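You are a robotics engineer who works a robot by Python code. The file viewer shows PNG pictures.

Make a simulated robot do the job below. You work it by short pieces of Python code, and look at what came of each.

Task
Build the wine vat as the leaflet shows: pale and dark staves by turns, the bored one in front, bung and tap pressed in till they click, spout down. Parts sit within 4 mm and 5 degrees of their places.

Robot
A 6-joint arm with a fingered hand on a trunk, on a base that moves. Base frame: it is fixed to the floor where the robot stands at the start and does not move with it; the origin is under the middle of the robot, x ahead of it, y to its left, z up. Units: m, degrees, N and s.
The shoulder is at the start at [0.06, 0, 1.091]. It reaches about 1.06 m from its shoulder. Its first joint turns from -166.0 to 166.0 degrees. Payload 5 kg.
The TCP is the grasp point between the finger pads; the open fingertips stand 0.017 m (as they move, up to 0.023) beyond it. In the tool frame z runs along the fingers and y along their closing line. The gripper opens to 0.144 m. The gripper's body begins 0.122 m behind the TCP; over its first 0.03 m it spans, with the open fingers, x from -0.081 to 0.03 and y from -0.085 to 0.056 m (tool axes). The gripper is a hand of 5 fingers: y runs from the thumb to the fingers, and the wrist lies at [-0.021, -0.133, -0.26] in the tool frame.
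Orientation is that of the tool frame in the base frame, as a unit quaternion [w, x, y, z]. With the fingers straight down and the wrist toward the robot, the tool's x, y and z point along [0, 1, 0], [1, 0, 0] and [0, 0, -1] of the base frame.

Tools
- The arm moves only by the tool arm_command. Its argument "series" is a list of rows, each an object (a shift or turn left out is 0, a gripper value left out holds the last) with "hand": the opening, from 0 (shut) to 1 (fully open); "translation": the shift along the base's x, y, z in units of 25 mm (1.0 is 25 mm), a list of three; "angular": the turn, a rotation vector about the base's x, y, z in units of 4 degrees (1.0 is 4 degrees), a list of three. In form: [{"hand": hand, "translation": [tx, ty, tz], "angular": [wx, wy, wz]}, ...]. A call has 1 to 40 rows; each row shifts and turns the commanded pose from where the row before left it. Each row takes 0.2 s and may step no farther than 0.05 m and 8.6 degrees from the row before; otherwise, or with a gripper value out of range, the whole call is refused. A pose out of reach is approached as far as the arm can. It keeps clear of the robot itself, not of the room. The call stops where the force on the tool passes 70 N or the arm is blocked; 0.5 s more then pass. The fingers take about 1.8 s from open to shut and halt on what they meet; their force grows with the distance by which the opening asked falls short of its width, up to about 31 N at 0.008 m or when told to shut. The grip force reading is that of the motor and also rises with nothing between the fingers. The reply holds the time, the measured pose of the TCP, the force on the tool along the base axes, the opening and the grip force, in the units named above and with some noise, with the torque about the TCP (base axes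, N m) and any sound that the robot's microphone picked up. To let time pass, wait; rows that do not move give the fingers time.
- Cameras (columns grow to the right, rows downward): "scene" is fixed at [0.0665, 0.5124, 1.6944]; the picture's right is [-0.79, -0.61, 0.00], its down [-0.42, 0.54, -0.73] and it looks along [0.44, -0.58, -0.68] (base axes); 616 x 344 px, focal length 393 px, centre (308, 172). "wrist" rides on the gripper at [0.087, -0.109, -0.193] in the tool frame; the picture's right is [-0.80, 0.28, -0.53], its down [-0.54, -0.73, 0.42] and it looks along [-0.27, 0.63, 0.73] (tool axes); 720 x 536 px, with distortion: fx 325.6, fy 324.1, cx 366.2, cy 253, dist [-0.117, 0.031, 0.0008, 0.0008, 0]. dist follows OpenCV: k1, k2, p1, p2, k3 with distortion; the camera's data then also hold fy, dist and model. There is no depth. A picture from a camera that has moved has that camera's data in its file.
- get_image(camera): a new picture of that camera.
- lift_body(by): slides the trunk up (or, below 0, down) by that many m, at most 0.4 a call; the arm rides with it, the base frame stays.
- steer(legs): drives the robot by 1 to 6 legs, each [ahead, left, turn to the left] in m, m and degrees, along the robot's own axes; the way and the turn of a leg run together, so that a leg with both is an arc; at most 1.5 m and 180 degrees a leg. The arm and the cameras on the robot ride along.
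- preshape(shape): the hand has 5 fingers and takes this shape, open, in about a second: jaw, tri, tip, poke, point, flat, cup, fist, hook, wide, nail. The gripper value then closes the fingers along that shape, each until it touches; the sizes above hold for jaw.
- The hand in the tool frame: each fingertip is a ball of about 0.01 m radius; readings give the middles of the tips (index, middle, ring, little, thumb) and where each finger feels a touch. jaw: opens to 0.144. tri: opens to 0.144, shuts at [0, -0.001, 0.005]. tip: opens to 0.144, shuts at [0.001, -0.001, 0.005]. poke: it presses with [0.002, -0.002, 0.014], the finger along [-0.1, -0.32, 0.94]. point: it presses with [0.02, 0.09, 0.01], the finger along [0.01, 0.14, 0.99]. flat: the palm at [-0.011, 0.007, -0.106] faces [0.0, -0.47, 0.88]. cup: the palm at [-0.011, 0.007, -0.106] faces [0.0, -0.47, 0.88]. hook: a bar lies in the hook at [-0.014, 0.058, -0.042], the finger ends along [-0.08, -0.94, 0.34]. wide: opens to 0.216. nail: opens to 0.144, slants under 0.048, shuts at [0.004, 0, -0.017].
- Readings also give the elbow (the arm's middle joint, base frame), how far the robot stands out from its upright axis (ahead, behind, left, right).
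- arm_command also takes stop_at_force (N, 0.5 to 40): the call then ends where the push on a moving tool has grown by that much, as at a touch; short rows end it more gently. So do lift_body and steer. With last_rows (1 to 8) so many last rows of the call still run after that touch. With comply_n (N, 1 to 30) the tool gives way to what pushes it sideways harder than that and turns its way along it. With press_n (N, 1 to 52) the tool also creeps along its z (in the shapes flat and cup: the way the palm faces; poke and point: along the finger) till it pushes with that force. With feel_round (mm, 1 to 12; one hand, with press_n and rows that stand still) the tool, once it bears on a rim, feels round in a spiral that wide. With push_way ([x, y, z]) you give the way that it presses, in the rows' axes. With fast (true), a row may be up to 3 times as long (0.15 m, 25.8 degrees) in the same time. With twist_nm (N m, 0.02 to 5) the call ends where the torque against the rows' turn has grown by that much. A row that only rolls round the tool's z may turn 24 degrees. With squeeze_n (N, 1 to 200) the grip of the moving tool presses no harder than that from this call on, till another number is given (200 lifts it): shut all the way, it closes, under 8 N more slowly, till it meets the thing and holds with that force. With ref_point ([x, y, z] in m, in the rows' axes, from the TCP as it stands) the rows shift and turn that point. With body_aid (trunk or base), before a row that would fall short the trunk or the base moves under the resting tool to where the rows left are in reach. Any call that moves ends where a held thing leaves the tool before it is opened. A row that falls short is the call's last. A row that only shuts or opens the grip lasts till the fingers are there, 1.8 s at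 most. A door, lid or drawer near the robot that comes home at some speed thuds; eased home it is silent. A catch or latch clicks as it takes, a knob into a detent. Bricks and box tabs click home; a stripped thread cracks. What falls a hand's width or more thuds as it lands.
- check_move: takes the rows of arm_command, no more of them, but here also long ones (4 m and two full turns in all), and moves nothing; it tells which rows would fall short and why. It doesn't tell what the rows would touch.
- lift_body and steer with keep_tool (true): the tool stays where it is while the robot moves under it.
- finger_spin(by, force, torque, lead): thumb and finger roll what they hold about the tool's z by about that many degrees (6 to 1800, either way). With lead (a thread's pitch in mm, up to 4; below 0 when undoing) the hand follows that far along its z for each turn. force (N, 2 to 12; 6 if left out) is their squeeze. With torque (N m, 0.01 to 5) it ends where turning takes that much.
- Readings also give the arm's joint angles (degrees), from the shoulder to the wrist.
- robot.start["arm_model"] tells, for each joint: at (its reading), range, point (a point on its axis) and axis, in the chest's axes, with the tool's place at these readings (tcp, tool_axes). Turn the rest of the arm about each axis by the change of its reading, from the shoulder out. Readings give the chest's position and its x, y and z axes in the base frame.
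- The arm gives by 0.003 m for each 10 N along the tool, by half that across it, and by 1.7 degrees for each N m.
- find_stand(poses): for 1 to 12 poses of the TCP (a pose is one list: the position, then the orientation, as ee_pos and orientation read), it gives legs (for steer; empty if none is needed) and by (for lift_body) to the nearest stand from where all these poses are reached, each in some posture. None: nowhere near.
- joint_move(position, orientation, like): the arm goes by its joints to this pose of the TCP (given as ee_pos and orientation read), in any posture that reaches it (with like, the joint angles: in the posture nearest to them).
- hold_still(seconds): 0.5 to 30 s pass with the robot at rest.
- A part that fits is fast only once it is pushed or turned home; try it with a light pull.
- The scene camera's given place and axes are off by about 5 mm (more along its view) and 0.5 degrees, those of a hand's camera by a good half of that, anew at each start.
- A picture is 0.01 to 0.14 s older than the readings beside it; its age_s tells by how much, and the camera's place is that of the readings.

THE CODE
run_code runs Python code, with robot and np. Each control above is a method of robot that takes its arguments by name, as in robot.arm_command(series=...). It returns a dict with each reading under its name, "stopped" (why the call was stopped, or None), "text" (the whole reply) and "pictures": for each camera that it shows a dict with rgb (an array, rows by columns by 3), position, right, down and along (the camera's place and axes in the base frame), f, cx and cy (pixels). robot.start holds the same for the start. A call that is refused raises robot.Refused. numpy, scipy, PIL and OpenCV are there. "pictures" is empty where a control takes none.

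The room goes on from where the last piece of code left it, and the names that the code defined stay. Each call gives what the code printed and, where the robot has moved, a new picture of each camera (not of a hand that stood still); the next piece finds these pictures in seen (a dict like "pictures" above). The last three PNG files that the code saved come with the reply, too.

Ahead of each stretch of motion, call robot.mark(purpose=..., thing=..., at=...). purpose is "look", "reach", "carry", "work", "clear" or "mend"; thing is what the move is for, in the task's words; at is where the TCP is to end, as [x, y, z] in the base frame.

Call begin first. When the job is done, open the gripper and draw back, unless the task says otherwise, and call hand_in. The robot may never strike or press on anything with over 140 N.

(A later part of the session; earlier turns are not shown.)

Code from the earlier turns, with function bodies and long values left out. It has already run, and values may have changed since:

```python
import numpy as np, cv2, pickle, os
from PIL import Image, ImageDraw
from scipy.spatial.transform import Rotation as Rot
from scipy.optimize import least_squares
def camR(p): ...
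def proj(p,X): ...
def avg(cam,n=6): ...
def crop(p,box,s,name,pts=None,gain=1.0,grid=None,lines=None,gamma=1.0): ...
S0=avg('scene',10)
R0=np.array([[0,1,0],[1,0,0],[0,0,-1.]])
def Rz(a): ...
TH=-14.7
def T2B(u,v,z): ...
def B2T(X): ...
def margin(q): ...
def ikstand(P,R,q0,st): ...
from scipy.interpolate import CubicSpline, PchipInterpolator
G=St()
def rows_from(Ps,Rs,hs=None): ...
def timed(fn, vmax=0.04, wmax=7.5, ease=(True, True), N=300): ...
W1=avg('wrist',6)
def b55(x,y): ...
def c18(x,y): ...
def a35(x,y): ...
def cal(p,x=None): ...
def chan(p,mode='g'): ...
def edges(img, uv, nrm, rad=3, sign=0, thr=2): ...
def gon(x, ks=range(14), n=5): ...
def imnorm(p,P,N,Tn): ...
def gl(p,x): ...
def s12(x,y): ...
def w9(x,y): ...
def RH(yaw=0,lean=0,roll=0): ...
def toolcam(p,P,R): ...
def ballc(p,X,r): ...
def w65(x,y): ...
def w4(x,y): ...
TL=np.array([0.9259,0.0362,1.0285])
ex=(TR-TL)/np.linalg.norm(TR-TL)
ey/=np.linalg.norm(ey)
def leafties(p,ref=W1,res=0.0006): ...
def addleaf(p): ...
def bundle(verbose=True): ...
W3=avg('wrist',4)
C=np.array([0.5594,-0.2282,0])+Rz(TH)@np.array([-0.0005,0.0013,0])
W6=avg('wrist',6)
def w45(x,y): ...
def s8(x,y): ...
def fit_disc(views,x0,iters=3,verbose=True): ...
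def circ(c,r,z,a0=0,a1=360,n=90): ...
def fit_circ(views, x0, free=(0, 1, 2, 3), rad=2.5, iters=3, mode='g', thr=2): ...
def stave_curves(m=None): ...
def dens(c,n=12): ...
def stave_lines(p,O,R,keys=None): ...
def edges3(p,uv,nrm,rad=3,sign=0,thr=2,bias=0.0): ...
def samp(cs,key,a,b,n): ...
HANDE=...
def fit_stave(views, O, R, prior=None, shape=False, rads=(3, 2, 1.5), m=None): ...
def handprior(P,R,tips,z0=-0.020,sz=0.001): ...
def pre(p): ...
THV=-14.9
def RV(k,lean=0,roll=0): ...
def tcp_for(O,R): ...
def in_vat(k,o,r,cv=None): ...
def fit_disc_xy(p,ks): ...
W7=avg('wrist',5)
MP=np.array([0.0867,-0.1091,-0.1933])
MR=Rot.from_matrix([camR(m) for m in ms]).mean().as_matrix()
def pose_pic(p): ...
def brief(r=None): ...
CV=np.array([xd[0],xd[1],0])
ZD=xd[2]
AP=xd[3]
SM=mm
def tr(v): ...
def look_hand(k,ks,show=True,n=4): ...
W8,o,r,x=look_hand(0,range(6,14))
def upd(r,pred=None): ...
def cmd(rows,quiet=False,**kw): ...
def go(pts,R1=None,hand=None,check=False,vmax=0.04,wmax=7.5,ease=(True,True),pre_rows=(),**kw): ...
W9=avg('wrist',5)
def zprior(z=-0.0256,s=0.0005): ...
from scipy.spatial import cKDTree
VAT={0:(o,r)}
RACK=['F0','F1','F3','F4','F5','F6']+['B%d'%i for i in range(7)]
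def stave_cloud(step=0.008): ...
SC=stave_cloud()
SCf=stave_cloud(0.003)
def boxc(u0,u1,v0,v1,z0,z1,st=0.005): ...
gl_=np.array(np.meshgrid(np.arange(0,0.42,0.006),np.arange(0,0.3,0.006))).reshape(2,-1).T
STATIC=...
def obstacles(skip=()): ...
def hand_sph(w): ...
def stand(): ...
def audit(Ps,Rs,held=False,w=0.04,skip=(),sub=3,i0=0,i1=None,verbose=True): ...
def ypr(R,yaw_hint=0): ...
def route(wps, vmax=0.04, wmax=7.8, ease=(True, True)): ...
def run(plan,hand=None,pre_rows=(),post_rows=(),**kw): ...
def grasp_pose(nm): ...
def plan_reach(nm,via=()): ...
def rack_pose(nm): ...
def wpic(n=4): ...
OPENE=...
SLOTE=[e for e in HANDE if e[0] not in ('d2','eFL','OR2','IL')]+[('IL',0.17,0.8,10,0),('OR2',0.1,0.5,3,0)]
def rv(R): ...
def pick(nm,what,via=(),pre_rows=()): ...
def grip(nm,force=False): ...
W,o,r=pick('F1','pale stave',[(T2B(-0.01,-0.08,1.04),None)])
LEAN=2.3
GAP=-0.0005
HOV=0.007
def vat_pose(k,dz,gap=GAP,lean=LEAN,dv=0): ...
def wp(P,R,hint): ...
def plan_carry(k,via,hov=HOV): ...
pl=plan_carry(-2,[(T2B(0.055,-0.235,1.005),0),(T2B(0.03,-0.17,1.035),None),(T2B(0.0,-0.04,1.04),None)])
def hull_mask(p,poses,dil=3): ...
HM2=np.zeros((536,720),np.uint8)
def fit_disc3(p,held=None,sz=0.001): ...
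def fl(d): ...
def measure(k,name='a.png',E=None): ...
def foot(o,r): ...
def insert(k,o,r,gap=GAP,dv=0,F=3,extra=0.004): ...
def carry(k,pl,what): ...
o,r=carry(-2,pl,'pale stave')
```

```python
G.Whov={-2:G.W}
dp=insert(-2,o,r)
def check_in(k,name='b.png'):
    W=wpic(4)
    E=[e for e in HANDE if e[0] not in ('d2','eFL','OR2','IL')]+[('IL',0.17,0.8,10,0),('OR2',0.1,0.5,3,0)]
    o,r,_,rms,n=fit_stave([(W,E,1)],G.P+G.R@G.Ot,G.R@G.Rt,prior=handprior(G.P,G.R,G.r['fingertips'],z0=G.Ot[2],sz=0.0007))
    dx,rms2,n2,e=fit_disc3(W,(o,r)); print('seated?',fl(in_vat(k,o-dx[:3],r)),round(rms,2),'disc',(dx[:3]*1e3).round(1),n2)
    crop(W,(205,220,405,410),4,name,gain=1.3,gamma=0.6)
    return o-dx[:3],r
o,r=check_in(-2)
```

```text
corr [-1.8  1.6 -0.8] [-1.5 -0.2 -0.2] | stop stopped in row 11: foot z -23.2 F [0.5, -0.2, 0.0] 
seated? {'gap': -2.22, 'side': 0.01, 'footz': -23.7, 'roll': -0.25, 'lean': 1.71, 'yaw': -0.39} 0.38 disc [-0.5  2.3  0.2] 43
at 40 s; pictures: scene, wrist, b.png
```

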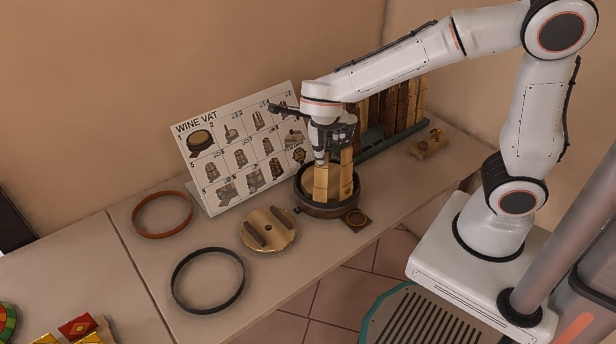

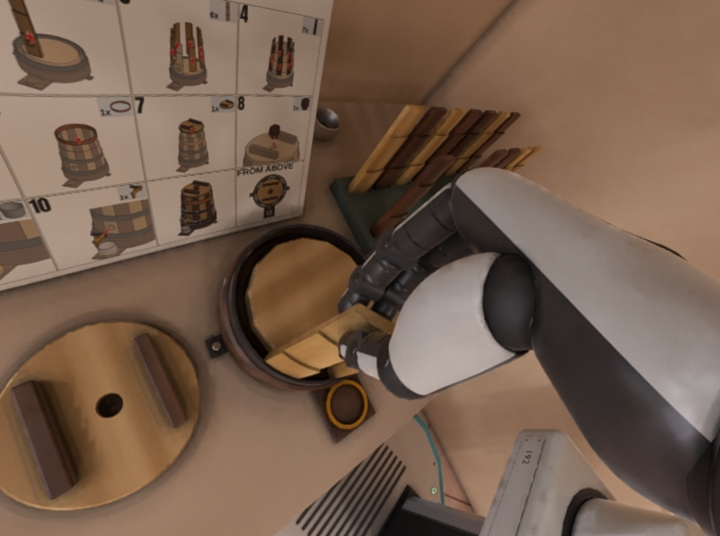

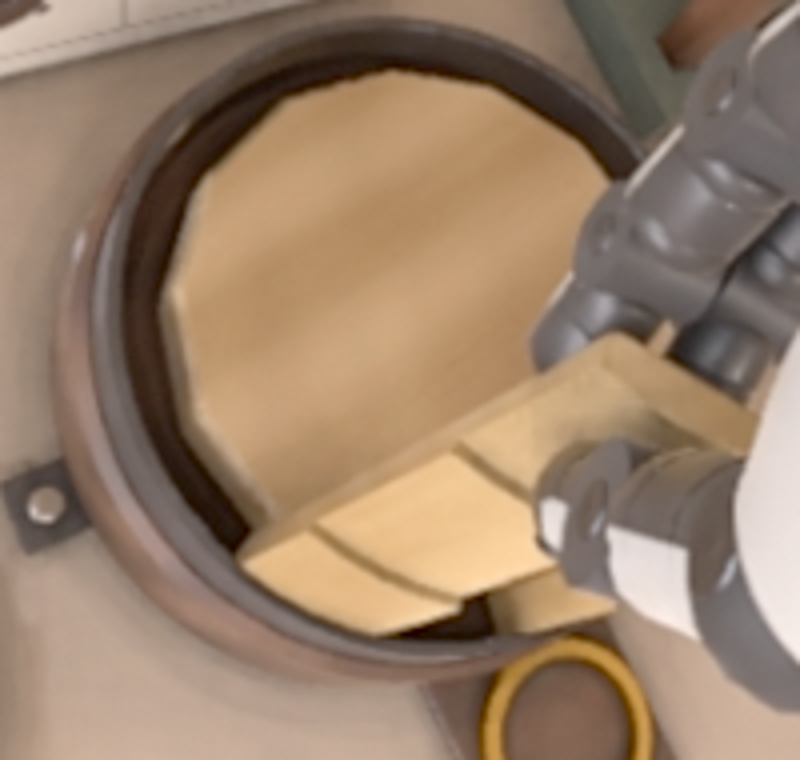

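```python
def grasp_pose(nm):
    o,r=rack_pose(nm); R=RH(0,5.3); return o+r[:,2]*0.0195-r[:,1]*0.0006,R
def plan_reach(nm,via=()):
    Pg,Rg=grasp_pose(nm); t=B2T(Pg)
    return route(list(via)+[(T2B(t[0]+0.002,t[1]+0.03,1.02),0,5.3,0),(Pg-Rg[:,2]*0.035,0,5.3,0),(Pg,0,5.3,0)])
def settled(k): return vat_pose(k,-0.0245,gap=-0.0015,lean=2.05)
def release(k,what):
    VAT[k]=settled(k)
    robot.mark(purpose='clear',thing=what,at=(G.P-G.R[:,2]*0.04).tolist())
    cmd([{'hand':0.27}],quiet=True)
    return [(G.P-G.R[:,2]*0.042,)+tuple(ypr(G.R,G.yaw))]
v=release(-2,'pale stave')
W,o,r=pick('F5','pale stave',v+[(T2B(0.02,-0.12,1.05),None)])
pl=plan_carry(-4,[(T2B(0.055,-0.455,1.005),0),(T2B(0.03,-0.37,1.035),-10),(T2B(0.015,-0.15,1.04),None),(T2B(0.015,0.02,1.04),None)]); a=audit(pl[0],pl[1],held=True,w=0.008)
```

```text
reach clear 13 margin 24
t 46.1 stop None T [ 0.087  -0.4684  0.9471] F [0.3, -0.2, -0.7]  M [-0.04, 0.01, 0.02] w 0.039 ff 0.1 q [54, 26, 0, 94, 20, 45, -73]
   err mm [-0.3 -0.6 -0.1] deg [0.   0.05 0.12] rows 19
before closing: at pads [1.  0.6 5.5] rot [-1.08 -0.45  0.77] rms 0.14 50
w 0.0065 ff 19.9 [[0.0121, 0.001, 0.0058], [-0.0131, 0.0019, 0.0051], None, None, [0.0017, -0.0099, 0.0041]]
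in hand [  1.6  -0.4 -19.4] [-0.99 -0.86 -1.97] rms 0.33 46
clear: 0(rack) 1(rack) 11(F4) 24 24 32 52 66 53 46 45 37 30 30 30 30 30 27 18 6(base)
margin min 23.6 minJ5 38.0 max dq [ 7.  6.  0.  7. 14.  9. 23.] end [-19.  25.   0.  87. -61. 116. 104.]
at 48 s; pictures: scene, wrist
```

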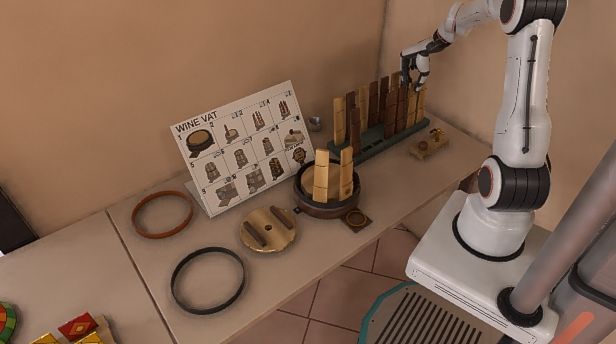

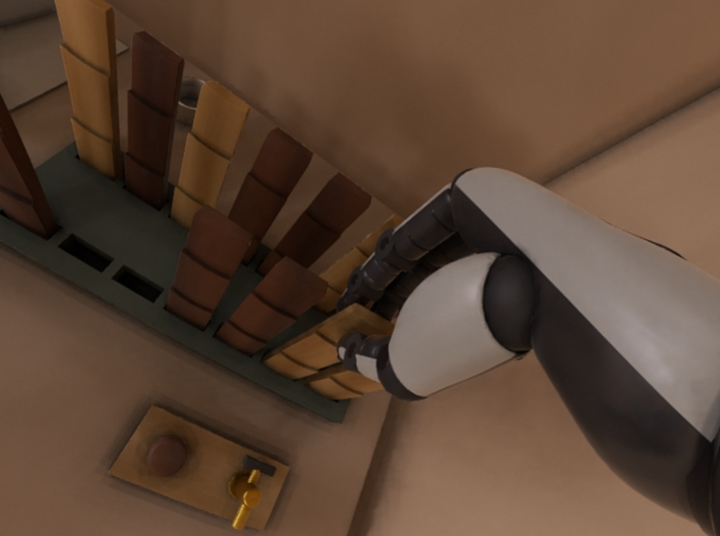

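```python
WF5=W
o,r=carry(-4,pl,'pale stave'); G.Whov[-4]=G.W
```

```text
t 53.1 stop None T [0.0138 0.0703 1.0169] F [-1.1, -0.1, -0.4]  M [-0.01, -0.05, 0.0] w 0.0039 ff 20.2 q [-19, 24, 0, 87, -61, 116, 104]
   err mm [-0.1 -0.1  0.3] deg [ 0.03  0.09 -0.05] rows 20
in hand [  2.    0.9 -19.4] [ 1.09 -2.15 -3.57] rms 0.26 59 | disc [0.7 1.9 2.8] 0.4 40
{'gap': 3.28, 'side': -4.22, 'footz': 4.9, 'roll': -1.3, 'lean': 4.37, 'yaw': 1.59}
at 53 s; pictures: scene, wrist, a.png
```

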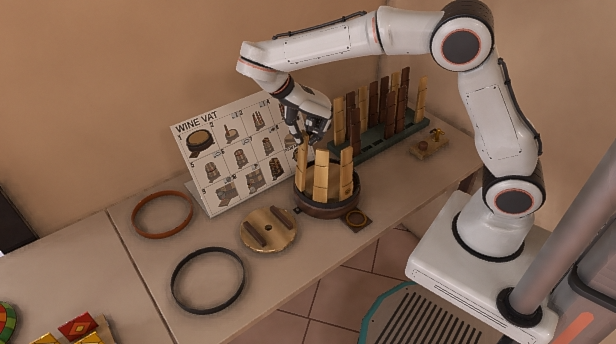

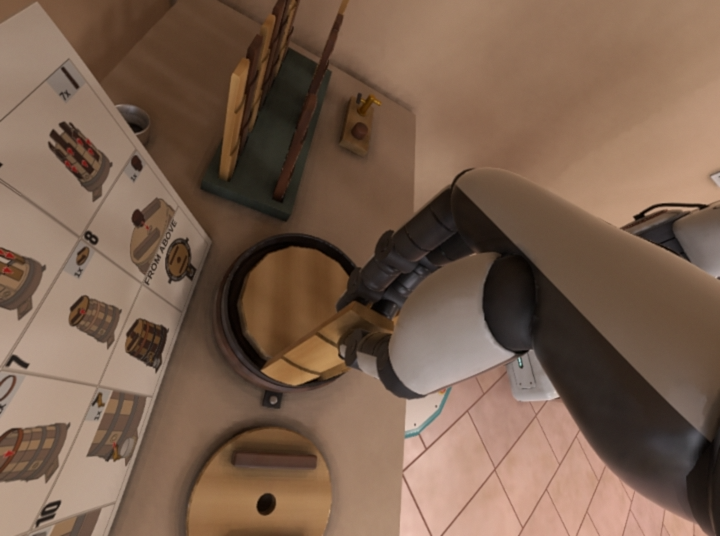

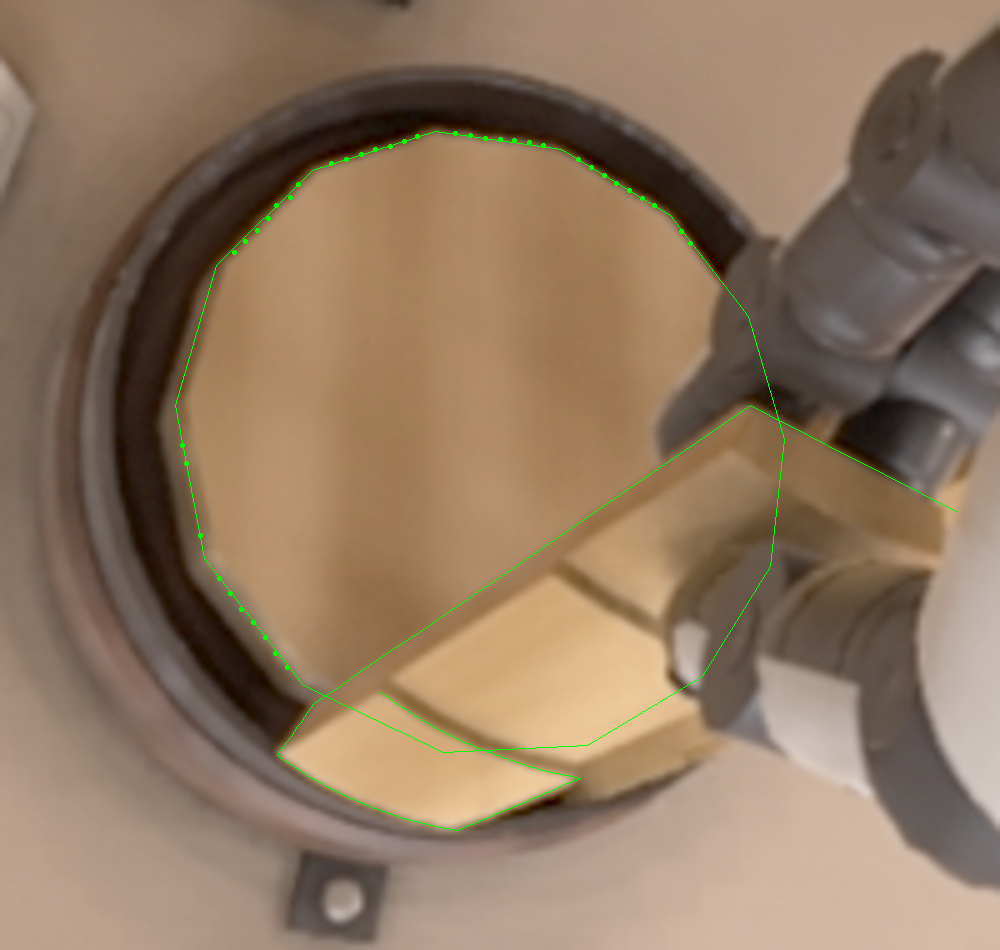

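```python
print(G.r['fingertips'],G.r['touch'])
def ringpts(c,r,z,angs):
    t=np.radians(angs); N=np.c_[np.cos(t),np.sin(t),0*t]; return np.array([c[0],c[1],z])+N*r,N,np.c_[-np.sin(t),np.cos(t),0*t]
RIM=dict(ri=0.0975,zi=0.826,ro=0.1005,zo=0.8258)
def fit_disc3(p,held=None,sz=0.0004,verbose=False,vat=None):
    m=hull_mask(p,list((VAT if vat is None else vat).values())+([held] if held else []))|HM2; q=cal(p); cam=q['position']
    x=np.array([CV[0],CV[1],ZD,AP,THV]); d=np.zeros(3); ang=np.arange(0,360,4.)
    P1,N1,T1=gon(x,n=7); f1=((cam-P1)*N1).sum(1)/(cam[2]-ZD)<-0.07
    P2,N2,T2=ringpts(CV,RIM['ri'],RIM['zi'],ang); f2=((cam-P2)*N2).sum(1)/(cam[2]-ZD)>-0.02
    P3,N3,T3=ringpts(CV,RIM['ro'],RIM['zo'],ang); f3=((cam-P3)*N3).sum(1)/(cam[2]-ZD)<-0.35
    sets=[(P1[f1],N1[f1],T1[f1],-1,6,1.0),(P2[f2],N2[f2],T2[f2],1,3,0.6),(P3[f3],N3[f3],T3[f3],1,6,0.6)]
    for rad in (3.5,2,1.5):
        obs=[]
        for P,N,Tn,sg,thr,wt in sets:
            uv,n=imnorm(q,P+d,N,Tn); e,ok,g=edges3(p,uv,n,rad=rad if sg<0 else min(rad,2),sign=sg,thr=thr)
            ii=np.clip(uv.round().astype(int),0,[719,535]); ok&=m[ii[:,1],ii[:,0]]==0; obs.append((P[ok],e[ok],n[ok],wt if (sg<0 or rad<3) else 0.1))
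        res=lambda y:[wt*((proj(q,P+y)-e)*n).sum(1) if len(P) else np.zeros(0) for P,e,n,wt in obs]
        s=least_squares(lambda y:np.concatenate(res(y)+[y/np.array([0.003,0.003,sz])*0.6]),d,x_scale=.001,loss='soft_l1',f_scale=0.3); d=s.x
    if verbose: print([(len(a),round(float(a.mean()),2),round(float(a.std()),2)) for a in res(d) if len(a)])
    return np.r_[d,0,0],float(np.sqrt(np.mean(s.fun**2))),sum(len(a[0]) for a in obs),np.concatenate([a[1] for a in obs])
for Wx,vat in ((W1,{}),(W6,{}),(W7,{}),(W8,{}),(W9,{}),(G.Whov[-2],{0:VAT[0]}),(G.W,VAT)):
    P,R=pose_pic(Wx); held=None if Wx is W1 else (VAT[0] if Wx is W9 else (P+R@G.Ot,R@G.Rt))
    print((fit_disc3(Wx,held,verbose=True,vat=vat)[0][:3]*1e3).round(1))
o,r=measure(-4)
```

```text
[[0.0127, 0.008, 0.007], [-0.0118, 0.0099, 0.0053], [-0.0357, -0.0065, -0.0927], [-0.0514, -0.0077, -0.1018], [0.0003, -0.0171, 0.004]] [[0.0131, 0.0015, 0.0053], [-0.0123, 0.0035, 0.0053], None, None, [0.0005, -0.0092, 0.004]]
[(63, 0.05, 0.17), (29, -0.01, 0.15), (18, 0.17, 0.69)]
[ 0.7 -0.6 -0.6]
[(31, -0.0, 0.17), (20, 0.04, 0.11), (6, -0.19, 0.72)]
[ 0.1 -0.1 -0. ]
[(29, -0.02, 0.17), (19, 0.08, 0.1), (4, 0.08, 0.57)]
[-0.2 -0.9 -0. ]
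[(28, 0.04, 0.16), (19, 0.14, 0.12), (5, -0.15, 0.62)]
[-1.8 -0.5 -0.9]
[(29, 0.0, 0.2), (21, 0.07, 0.22), (5, -0.3, 0.67)]
[ 0.   1.3 -0.1]
[(30, 0.02, 0.23), (18, 0.07, 0.15), (4, 0.6, 0.03)]
[ 0.   1.7 -0.2]
[(31, 0.06, 0.27), (19, -0.07, 0.1)]
[-0.4  0.4  0. ]
in hand [  2.1   0.9 -19.4] [ 1.1  -2.19 -3.55] rms 0.25 59 | disc [-0.5  0.4  0. ] 0.23 50
{'gap': 5.37, 'side': -3.98, 'footz': 7.6, 'roll': -1.34, 'lean': 4.38, 'yaw': 1.57}
at 53 s; pictures: a.png
```

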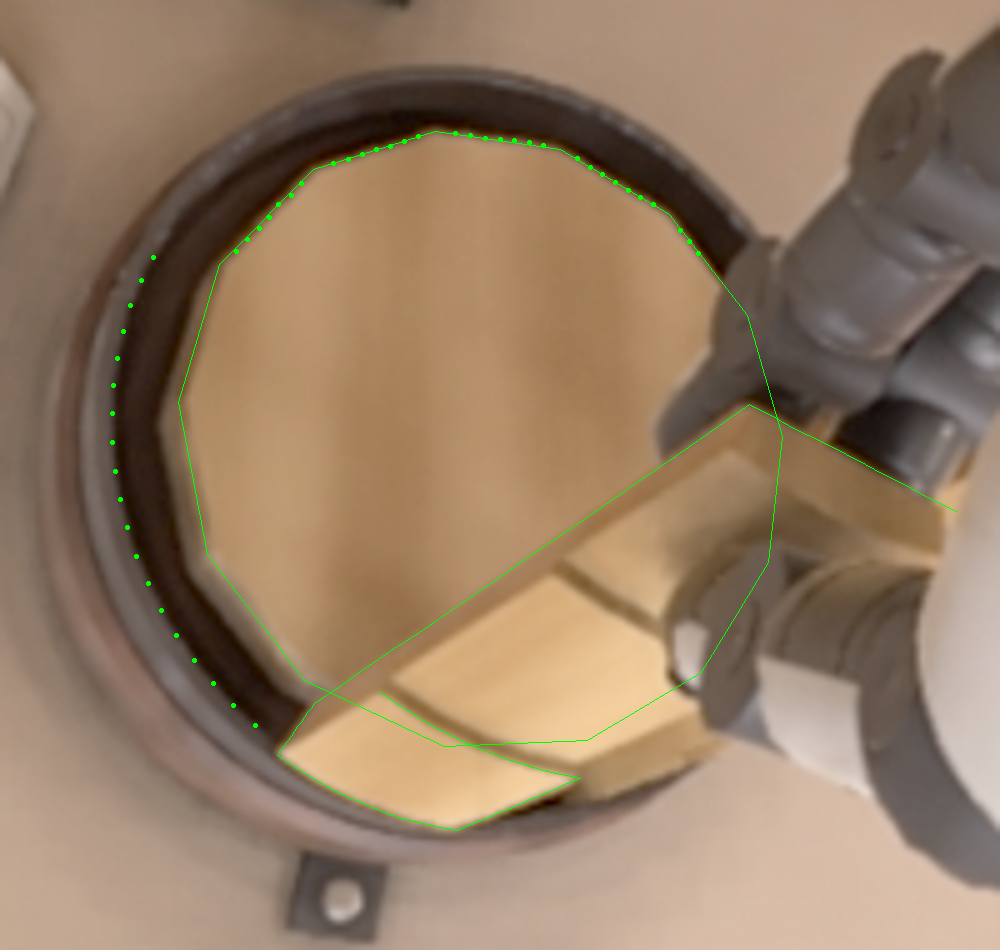

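```python
def align(k,o,r,hz=0.004,gap=GAP,dv=0):
    ot,rt=vat_pose(k,hz,gap,dv=dv); M=rt@r.T; Pv=G.P-G.dx
    P1=foot(ot,rt)+M@(Pv-foot(o,r)); d=P1-Pv; w=np.degrees(Rot.from_matrix(M).as_rotvec())/4
    cmd([{'translation':tr(d*f),'angular':(w*f).tolist()} for f in (0.6,0.4)],quiet=True)
    return measure(k)
def big(k,o,r,lim=2.0,gap=GAP):
    a=in_vat(k,o,r); return max(abs(a['gap']-gap*1e3),abs(a['side']))>lim or max(abs(a['lean']-LEAN),abs(a['roll']))>1.2 or abs(a['yaw'])>2.5
def check_in(k,name='b.png'):
    W=wpic(4)
    E=[e for e in HANDE if e[0] not in ('d2','eFL','OR2','IL')]+[('IL',0.17,0.8,10,0),('OR2',0.1,0.5,3,0)]
    o,r,_,rms,n=fit_stave([(W,E,1)],G.P+G.R@G.Ot,G.R@G.Rt,prior=handprior(G.P,G.R,G.r['fingertips'],z0=G.Ot[2],sz=0.0007))
    dx,rms2,n2,e=fit_disc3(W,(o,r)); print('seated?',fl(in_vat(k,o-dx[:3],r)),round(rms,2),'disc',(dx[:3]*1e3).round(1),n2)
    if name: crop(W,(205,220,405,410),3,name,gain=1.3,gamma=0.6)
    return o-dx[:3],r
o,r=align(-4,o,r)
assert not big(-4,o,r)
dp=insert(-4,o,r); o,r=check_in(-4)
os.remove('a.png')
```

```text
in hand [  2.1   1.1 -19.4] [ 1.26 -2.16 -3.56] rms 0.26 59 | disc [-0.   0.4 -0. ] 0.23 50
{'gap': -0.25, 'side': -0.32, 'footz': 3.9, 'roll': -0.07, 'lean': 2.4, 'yaw': 0.04}
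corr [ 0.2  0.3 -1. ] [-0. -0. -0.] | stop stopped in row 10: foot z -23.0 F [0.0, 0.1, 0.5] 
seated? {'gap': -1.43, 'side': -2.29, 'footz': -23.0, 'roll': -0.67, 'lean': 2.37, 'yaw': -0.22} 0.24 disc [-0.6  1.3 -0.1] 52
at 56 s; pictures: scene, wrist, b.png
```

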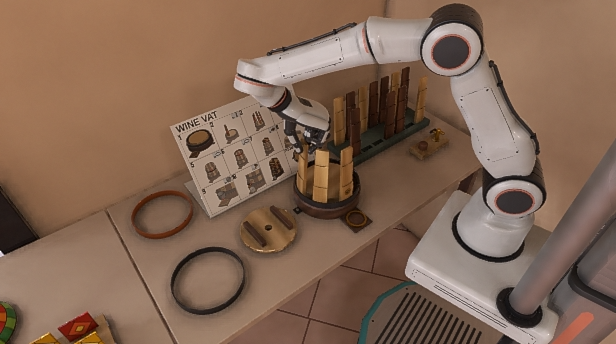

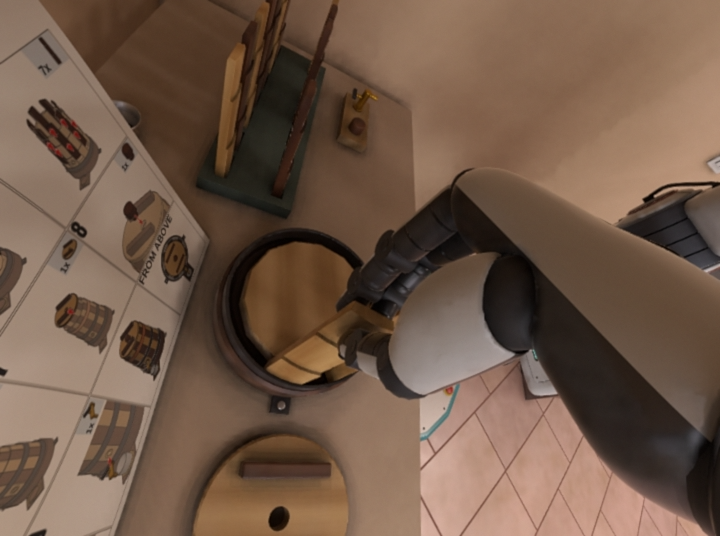

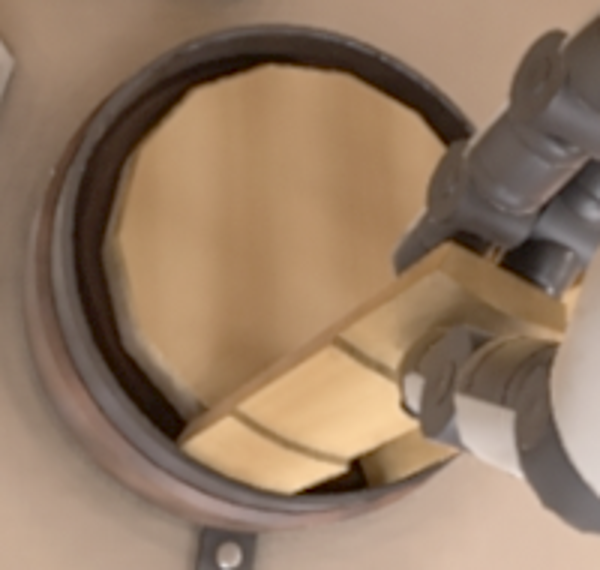

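```python
W=wpic(5)
ls=stave_lines(W,G.P+G.R@G.Ot,G.R@G.Rt,('d2','eFL','IL','topI','u2','OR2','OR1','u1'))
dx,_,_,e=fit_disc3(W,(o,r)); print(fl(in_vat(-4,G.P+G.R@G.Ot-dx[:3],G.R@G.Rt)))
crop(G.W,(245,300,365,400),7,'a.png',gain=1.3,gamma=0.6,lines=ls+gl(cal(G.W),np.array([CV[0],CV[1],ZD,AP,THV])+np.r_[G.dx,0,0]))
crop(W,(245,300,365,400),7,'b.png',gain=1.3,gamma=0.6,lines=ls+gl(cal(W),np.array([CV[0],CV[1],ZD,AP,THV])+dx))
im=Image.new('RGB',(1680,700)); im.paste(Image.open('a.png'),(0,0)); im.paste(Image.open('b.png'),(840,0)); im.save('c.png'); os.remove('a.png');os.remove('b.png')
```

```text
{'gap': -1.29, 'side': -1.32, 'footz': -22.9, 'roll': -0.34, 'lean': 2.42, 'yaw': 0.05}
at 56 s; pictures: c.png
```

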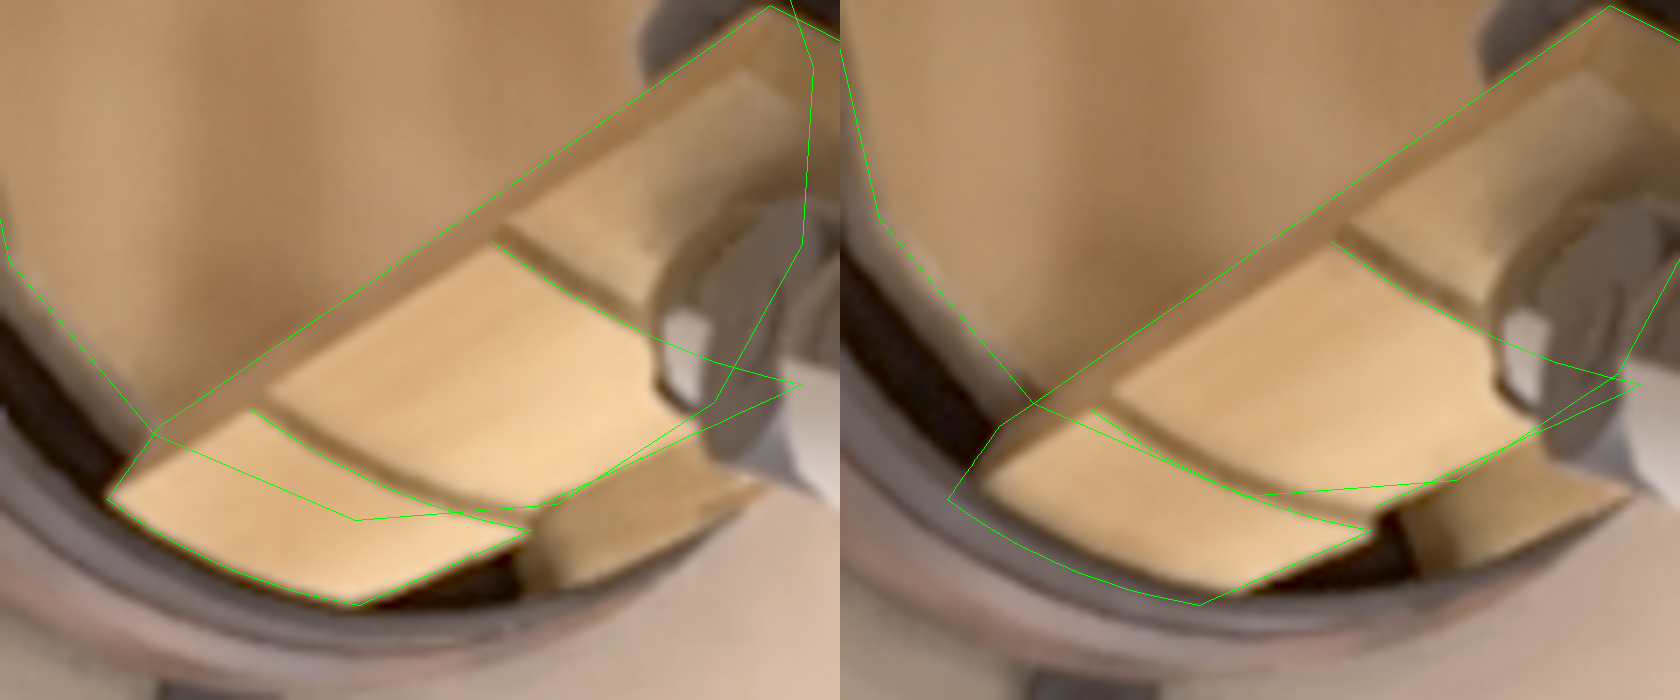

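```python
def release(k,what,nudge=0.0):
    VAT[k]=settled(k)
    if abs(nudge)>0.0007:
        d=Rz(THV+k*360/14)@np.array([0,nudge,0.0005])
        cmd([{'translation':tr(d)},{'translation':tr([0,0,-0.0005])}],quiet=True); check_in(k,None)
    robot.mark(purpose='clear',thing=what,at=(G.P-G.R[:,2]*0.04).tolist())
    cmd([{'hand':0.27}],quiet=True)
    return [(G.P-G.R[:,2]*0.042,)+tuple(ypr(G.R,G.yaw))]
CV=CV+np.array([-0.0003,0.0008,0])
v=release(-4,'pale stave',0.0018)
W,o,r=pick('B0','pale stave',v+[(T2B(0.08,-0.05,1.05),None)])
pl=plan_carry(-6,[(T2B(0.165,-0.17,1.01),-8),(T2B(0.11,-0.09,1.037),None),(T2B(0.05,0.0,1.037),-135)]); a=audit(pl[0],pl[1],held=True,w=0.008)
```

```text
seated? {'gap': -1.64, 'side': -1.6, 'footz': -23.1, 'roll': -1.43, 'lean': 2.22, 'yaw': -0.45} 0.27 disc [-0.8  1.1 -0.1] 52
reach clear 13 margin 40
t 63.8 stop None T [ 0.1725 -0.1893  0.9476] F [0.4, 0.3, 0.1]  M [0.01, 0.03, -0.03] w 0.0385 ff 0.1 q [23, 21, 0, 102, 3, 31, -24]
   err mm [ 0.2 -0.1  0.5] deg [0.11 0.01 0.02] rows 20
before closing: at pads [0.7 0.1 6.1] rot [-1.26 -0.73  0.22] rms 0.24 50
w 0.0045 ff 19.9 [[0.0124, 0.0028, 0.0068], [-0.0126, 0.0046, 0.0043], None, None, [0.0009, -0.0083, 0.0055]]
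in hand [  1.1   1.3 -18.8] [-0.48 -0.8  -1.9 ] rms 0.44 46
clear: 0(rack) 0(rack) 19 40 39 39 40 46 45 36 30 27 27 26 26 26 26 26 26 26 26 24 18 7(base)
margin min 15.6 minJ5 33.0 max dq [ 3.  4.  0.  5. 11.  7. 18.] end [ -6.  40.   0.  62. -60. 145. 119.]
at 65 s; pictures: scene, wrist
```

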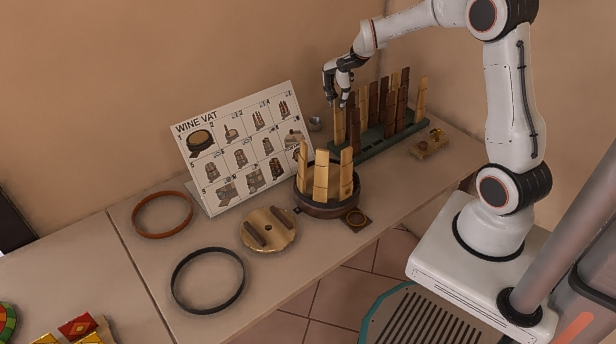

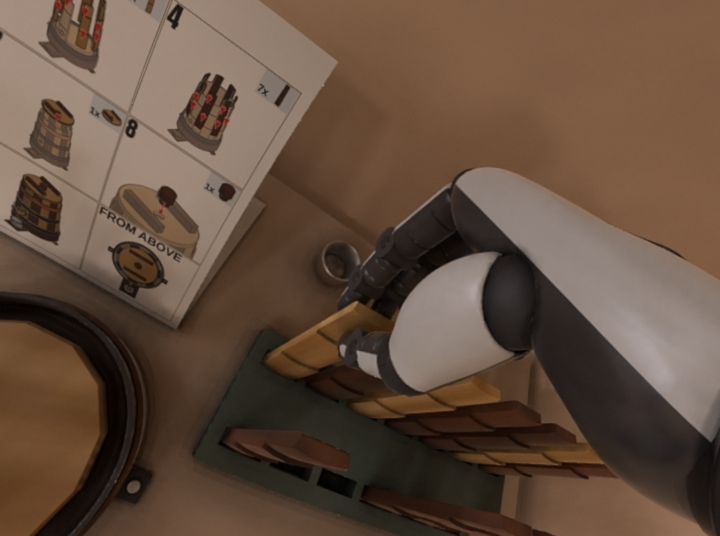

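```python
WB0=W
def carry(k,pl,what):
    t=robot.check_move(series=rows_from(pl[0],pl[1])[:40])['text'].split('\n')[0]; assert t.startswith('every'),t
    robot.mark(purpose='carry',thing=what,at=tcp_for(*vat_pose(k,-0.024))[0].tolist())
    r=run(pl); assert not r['stopped']
    return measure(k)
o,r=carry(-6,pl,'pale stave'); G.Whov[-6]=G.W
```

```text
t 71.3 stop None T [0.0651 0.0326 1.0168] F [-0.2, 0.1, 0.0]  M [0.03, -0.02, 0.0] w 0.0038 ff 20.2 q [-6, 40, 0, 63, -60, 145, 120]
   err mm [ 0.2 -0.1 -0.6] deg [-0.04  0.    0.06] rows 24
in hand [  1.    1.7 -18.8] [ 0.19 -1.56 -1.63] rms 0.35 57 | disc [-0.   0.6 -0. ] 0.21 46
{'gap': 1.51, 'side': -1.99, 'footz': 6.5, 'roll': -0.71, 'lean': 2.97, 'yaw': -0.19}
at 71 s; pictures: scene, wrist, a.png
```

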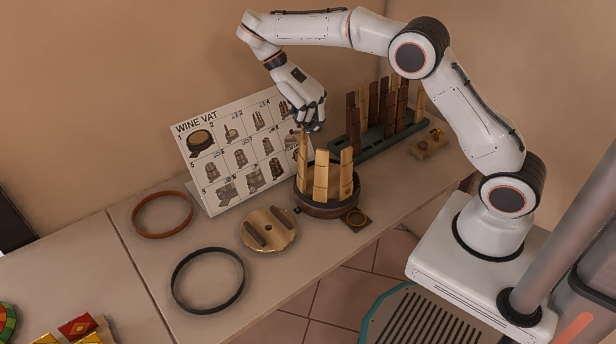

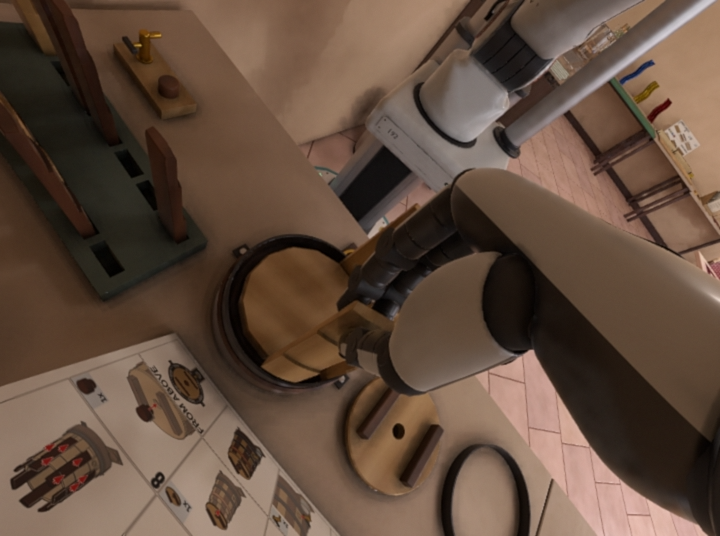

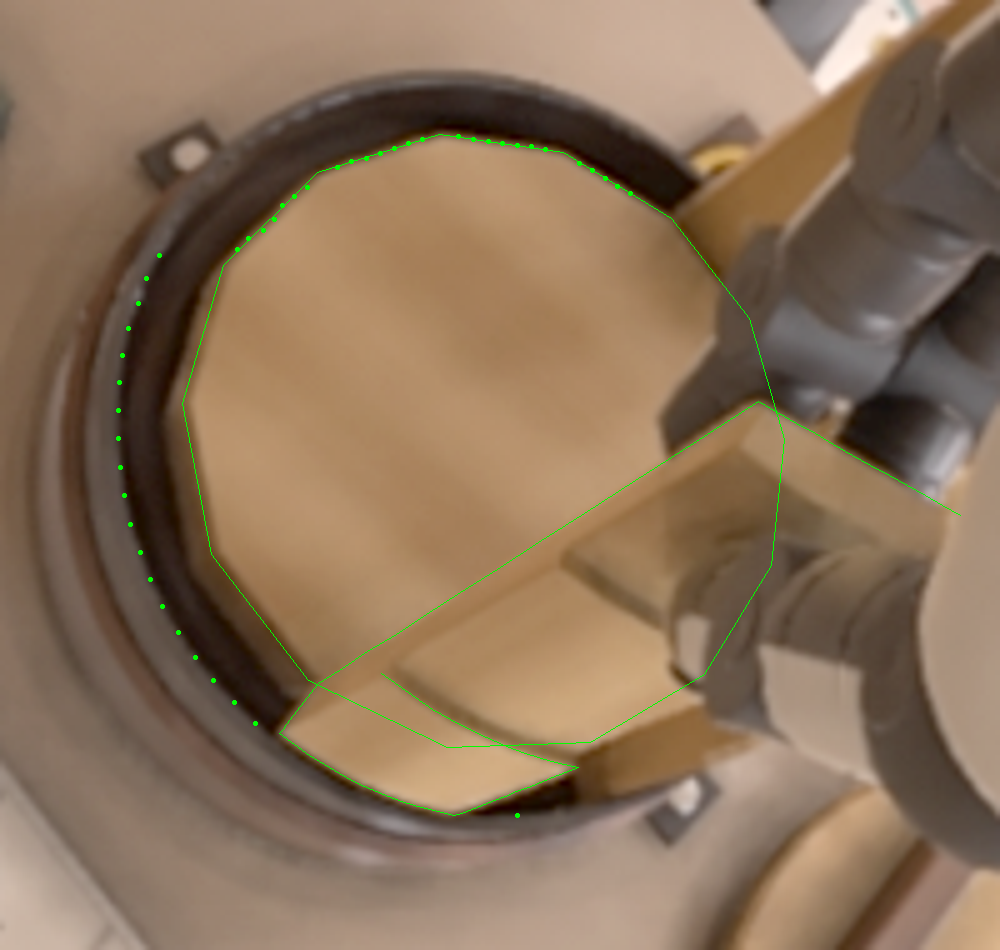

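```python
dp=insert(-6,o,r,dv=0.0004); o,r=check_in(-6)
```

```text
corr [-0.2  0.  -0.9] [-0.8  0.5  0.2] | stop stopped in row 11: foot z -22.1 F [0.7, -0.4, 0.6] 
seated? {'gap': -1.05, 'side': 0.57, 'footz': -22.3, 'roll': -0.05, 'lean': 2.06, 'yaw': 0.03} 0.26 disc [-0.  -0.1  0. ] 46
at 74 s; pictures: scene, wrist, b.png
```

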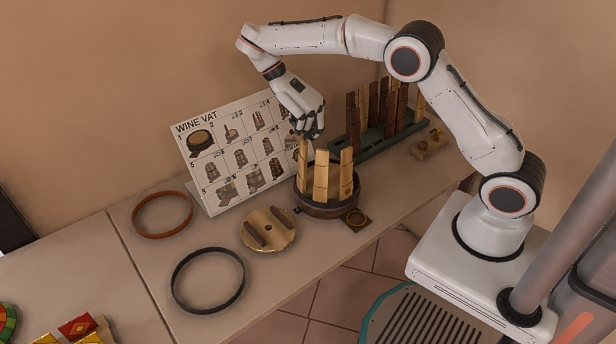

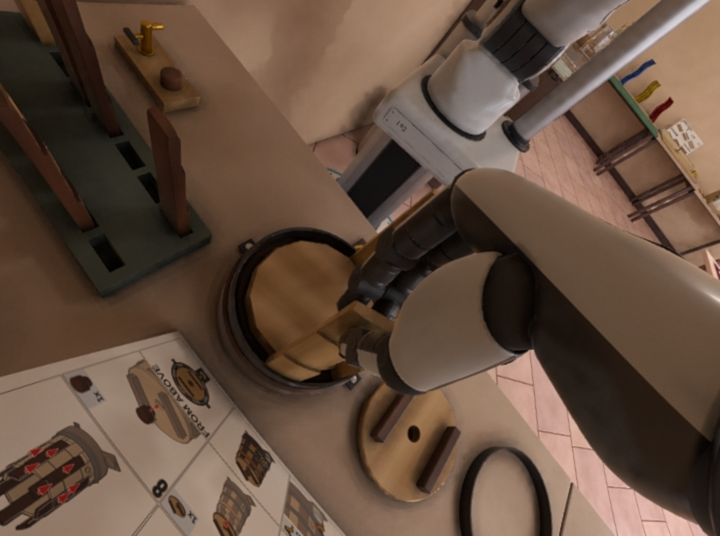

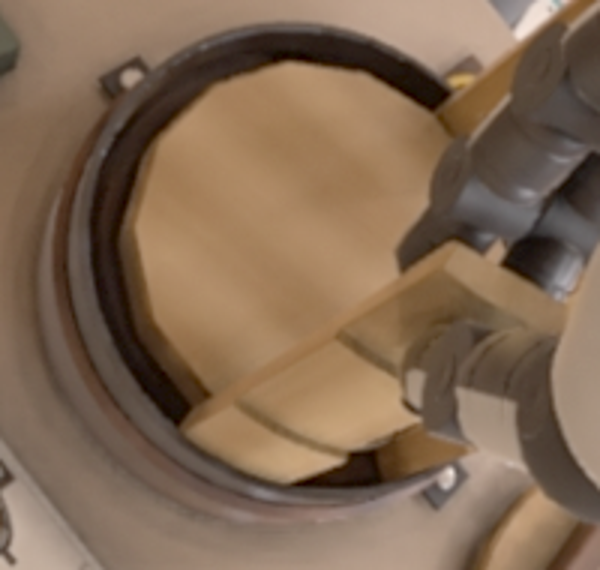

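```python
v=release(-6,'pale stave')
W,o,r=pick('B2','pale stave',v+[(T2B(0.085,-0.04,1.04),-110),(T2B(0.14,-0.18,1.04),-30)])
def plan_carry(k,via,hov=HOV,creep=(0.6,-0.6,0),gap=GAP,top=0.014):
    up=-(G.R@G.Rt)[:,2]; a=ypr(G.R,G.yaw); sv=G.Rt
    G.Rt=Rot.from_rotvec(np.radians(creep)).as_matrix()@sv
    Ph,Rh=tcp_for(*vat_pose(k,hov,gap=gap)); G.Rt=sv
    return route([(G.P+up*0.032,)+tuple(a)]+list(via)+([wp(Ph+np.array([0,0,top]),Rh,k*25.7)] if top else [])+[wp(Ph,Rh,k*25.7)])
pl=plan_carry(-8,[(T2B(0.143,-0.285,1.01),0),(T2B(0.135,-0.2,1.03),-20),(T2B(0.10,-0.12,1.035),-100),(T2B(0.07,-0.05,1.033),-185)]); a=audit(pl[0],pl[1],held=True,w=0.008)
print(robot.check_move(series=rows_from(pl[0],pl[1])[:40])['text'].split('\n')[0])
```

```text
reach clear 13 margin 14
t 82.3 stop None T [ 0.1721 -0.3004  0.9473] F [0.0, -0.1, -0.4]  M [-0.05, -0.03, -0.01] w 0.0384 ff 0.0 q [35, 25, 0, 96, 11, 35, -44]
   err mm [-0.   0.3  0.1] deg [ 0.03  0.04 -0.04] rows 26
before closing: at pads [-0.6  1.1  5.6] rot [-1.1  -0.39  0.53] rms 0.31 42
w 0.0033 ff 20.1 [[0.0134, 0.0008, 0.006], [-0.0136, 0.0017, 0.0054], None, None, [-0.0003, -0.0102, 0.0044]]
in hand [  0.1  -0.7 -19.3] [-1.19 -0.76 -2.2 ] rms 0.45 41
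clear: 0(rack) 1(rack) 10(B1) 17 20 23 17 13(F0) 9(F0) 9(F0) 15 18 24 32 39 37 33 29 27 26 25 24 24 24 23 23 23 22 22 22 18 6(base)
margin min 4.7 minJ5 37.0 max dq [ 5.  6.  0.  5. 12.  7. 21.] end [  9.  35.   0.  70. -29. 130. 167.]
every row is in reach
at 84 s; pictures: scene, wrist
```

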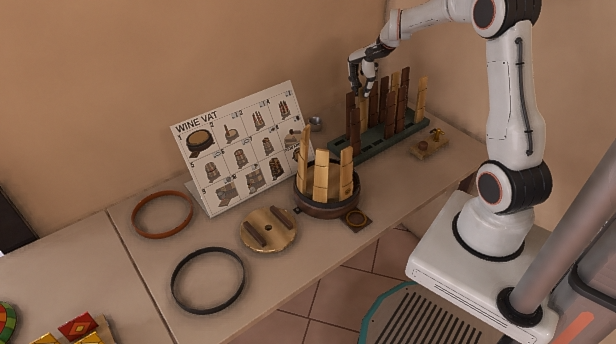

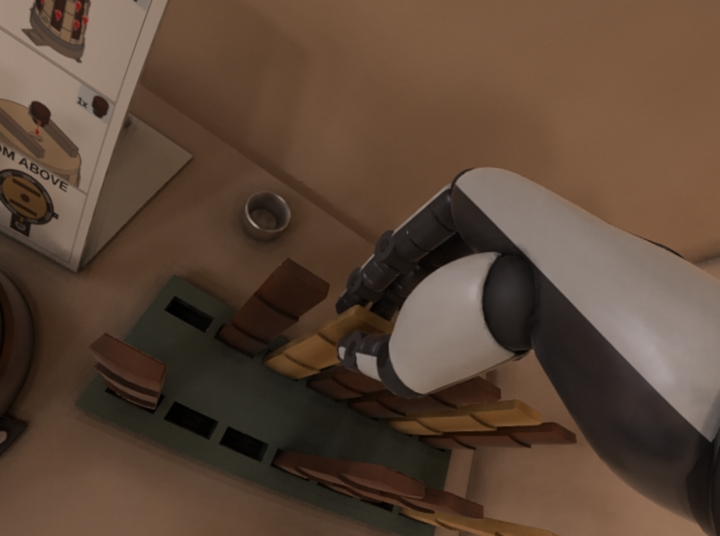

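```python
WB2=W
pl=plan_carry(-8,[(T2B(0.143,-0.29,1.01),0),(T2B(0.145,-0.2,1.03),-15),(T2B(0.12,-0.12,1.035),-90),(T2B(0.075,-0.05,1.033),-185)]); a=audit(pl[0],pl[1],held=True,w=0.008)
assert min(x[0] for x in a[3:-1])>0.012
o,r=carry(-8,pl,'pale stave'); G.Whov[-8]=G.W
```

```text
clear: 0(rack) 1(rack) 11(B1) 14(B1) 14(B1) 20 26 22 20 21 25 30 35 41 47 42 37 34 32 30 28 26 24 24 23 23 23 22 22 22 18 6(base)
margin min 4.7 minJ5 37.0 max dq [ 6.  6.  0.  5. 12.  7. 21.] end [  9.  35.   0.  70. -29. 130. 167.]
t 91.4 stop None T [ 0.0628 -0.0323  1.016 ] F [-0.7, 0.5, -0.5]  M [0.01, -0.01, 0.0] w 0.0024 ff 20.5 q [9, 36, 0, 70, -29, 130, 167]
   err mm [-0.3 -0.3 -0.7] deg [ 0.    0.04 -0.01] rows 32
in hand [  0.    0.8 -19.2] [ 0.17 -0.56 -2.58] rms 0.32 58 | disc [ 0.8 -1.1 -0.1] 0.21 38
{'gap': -0.84, 'side': 3.05, 'footz': 6.3, 'roll': 0.84, 'lean': 3.0, 'yaw': 0.36}
at 91 s; pictures: scene, wrist, a.png
```

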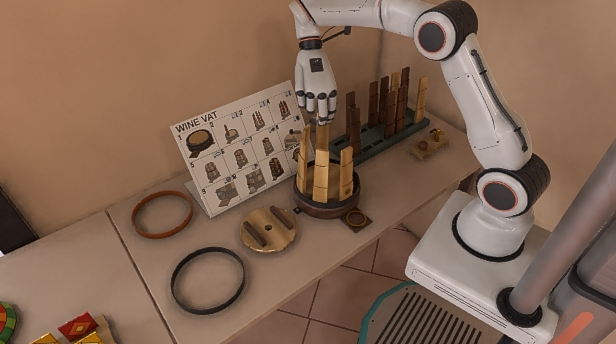

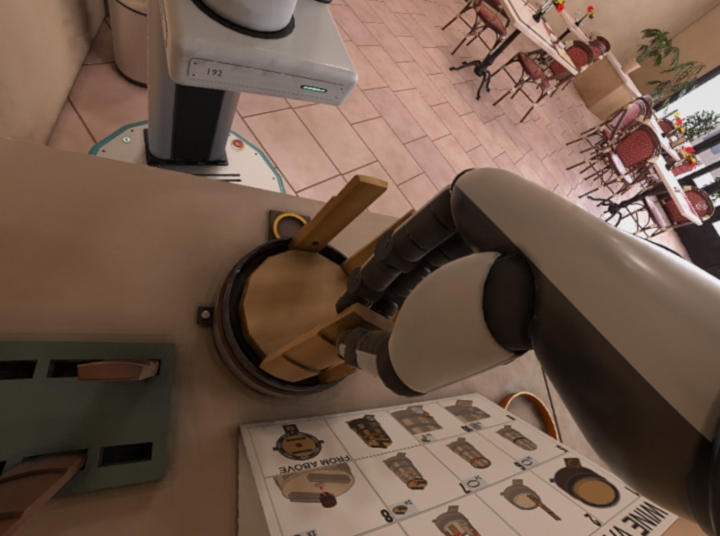

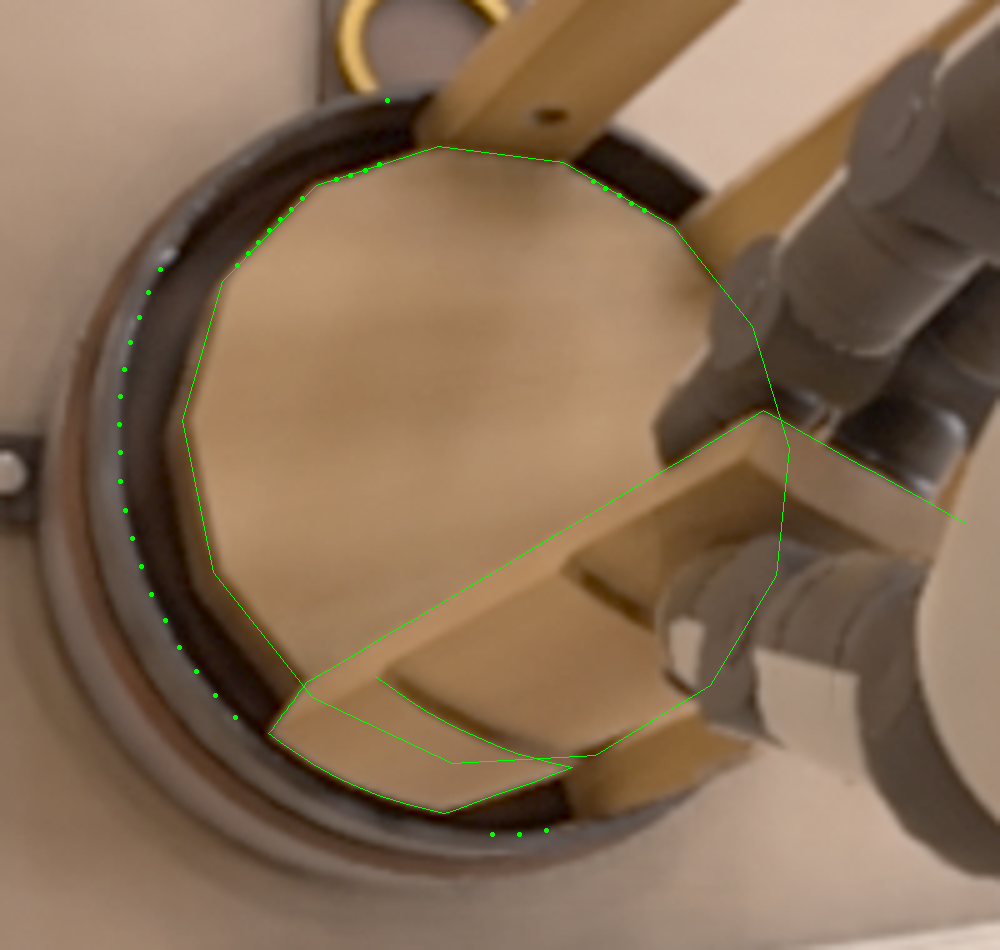

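```python
dp=insert(-8,o,r,dv=0.0002); o,r=check_in(-8)
assert dp<-0.020 and abs(in_vat(-8,o,r)['side'])<1.8
v=release(-8,'pale stave')
W,o,r=pick('B5','pale stave',v+[(T2B(0.085,-0.11,1.04),-150),(T2B(0.14,-0.32,1.04),-35)])
WB5=W
pl=plan_carry(4,[(T2B(0.143,-0.46,1.01),0),(T2B(0.135,-0.35,1.03),0),(T2B(0.10,-0.275,1.035),10),(T2B(0.03,-0.22,1.035),45),(T2B(0.012,-0.11,1.033),95)]); a=audit(pl[0],pl[1],held=True,w=0.008)
```

```text
corr [-2.6 -0.1 -0.9] [ 1.1 -0.  -0.3] | stop stopped in row 10: foot z -22.6 F [-1.1, -0.6, -0.4] 
seated? {'gap': -0.75, 'side': -0.25, 'footz': -22.8, 'roll': -0.48, 'lean': 2.23, 'yaw': 0.52} 0.28 disc [ 0.5 -0.5 -0. ] 40
reach clear 13 margin 5
t 103.4 stop None T [ 0.1725 -0.4678  0.9469] F [-0.1, 0.5, -0.7]  M [-0.02, 0.01, -0.01] w 0.0387 ff 0.2 q [49, 36, 0, 78, 14, 48, -63]
   err mm [ 0.3 -0.1 -0.2] deg [-0.03 -0.08 -0.1 ] rows 33
before closing: at pads [-0.8 -0.   5.3] rot [-0.62 -0.47  0.14] rms 0.26 45
w 0.0029 ff 19.8 [[0.0136, 0.0031, 0.0061], [-0.0127, 0.0024, 0.0059], None, None, [0.0, -0.0091, 0.0056]]
in hand [ -1.5   1.1 -19.6] [-0.06 -0.18  1.36] rms 0.31 43
clear: 0(rack) 0(rack) 14(B4) 18 19 22 15 17 33 30 33 42 38 32 30 29 30 31 32 22 18 6(base)
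margin min 22.8 minJ5 45.0 max dq [ 4.  6.  0.  6.  3.  5. 11.] end [  21.   17.    0.   98.    4.   97. -149.]
at 105 s; pictures: scene, wrist, b.png
```

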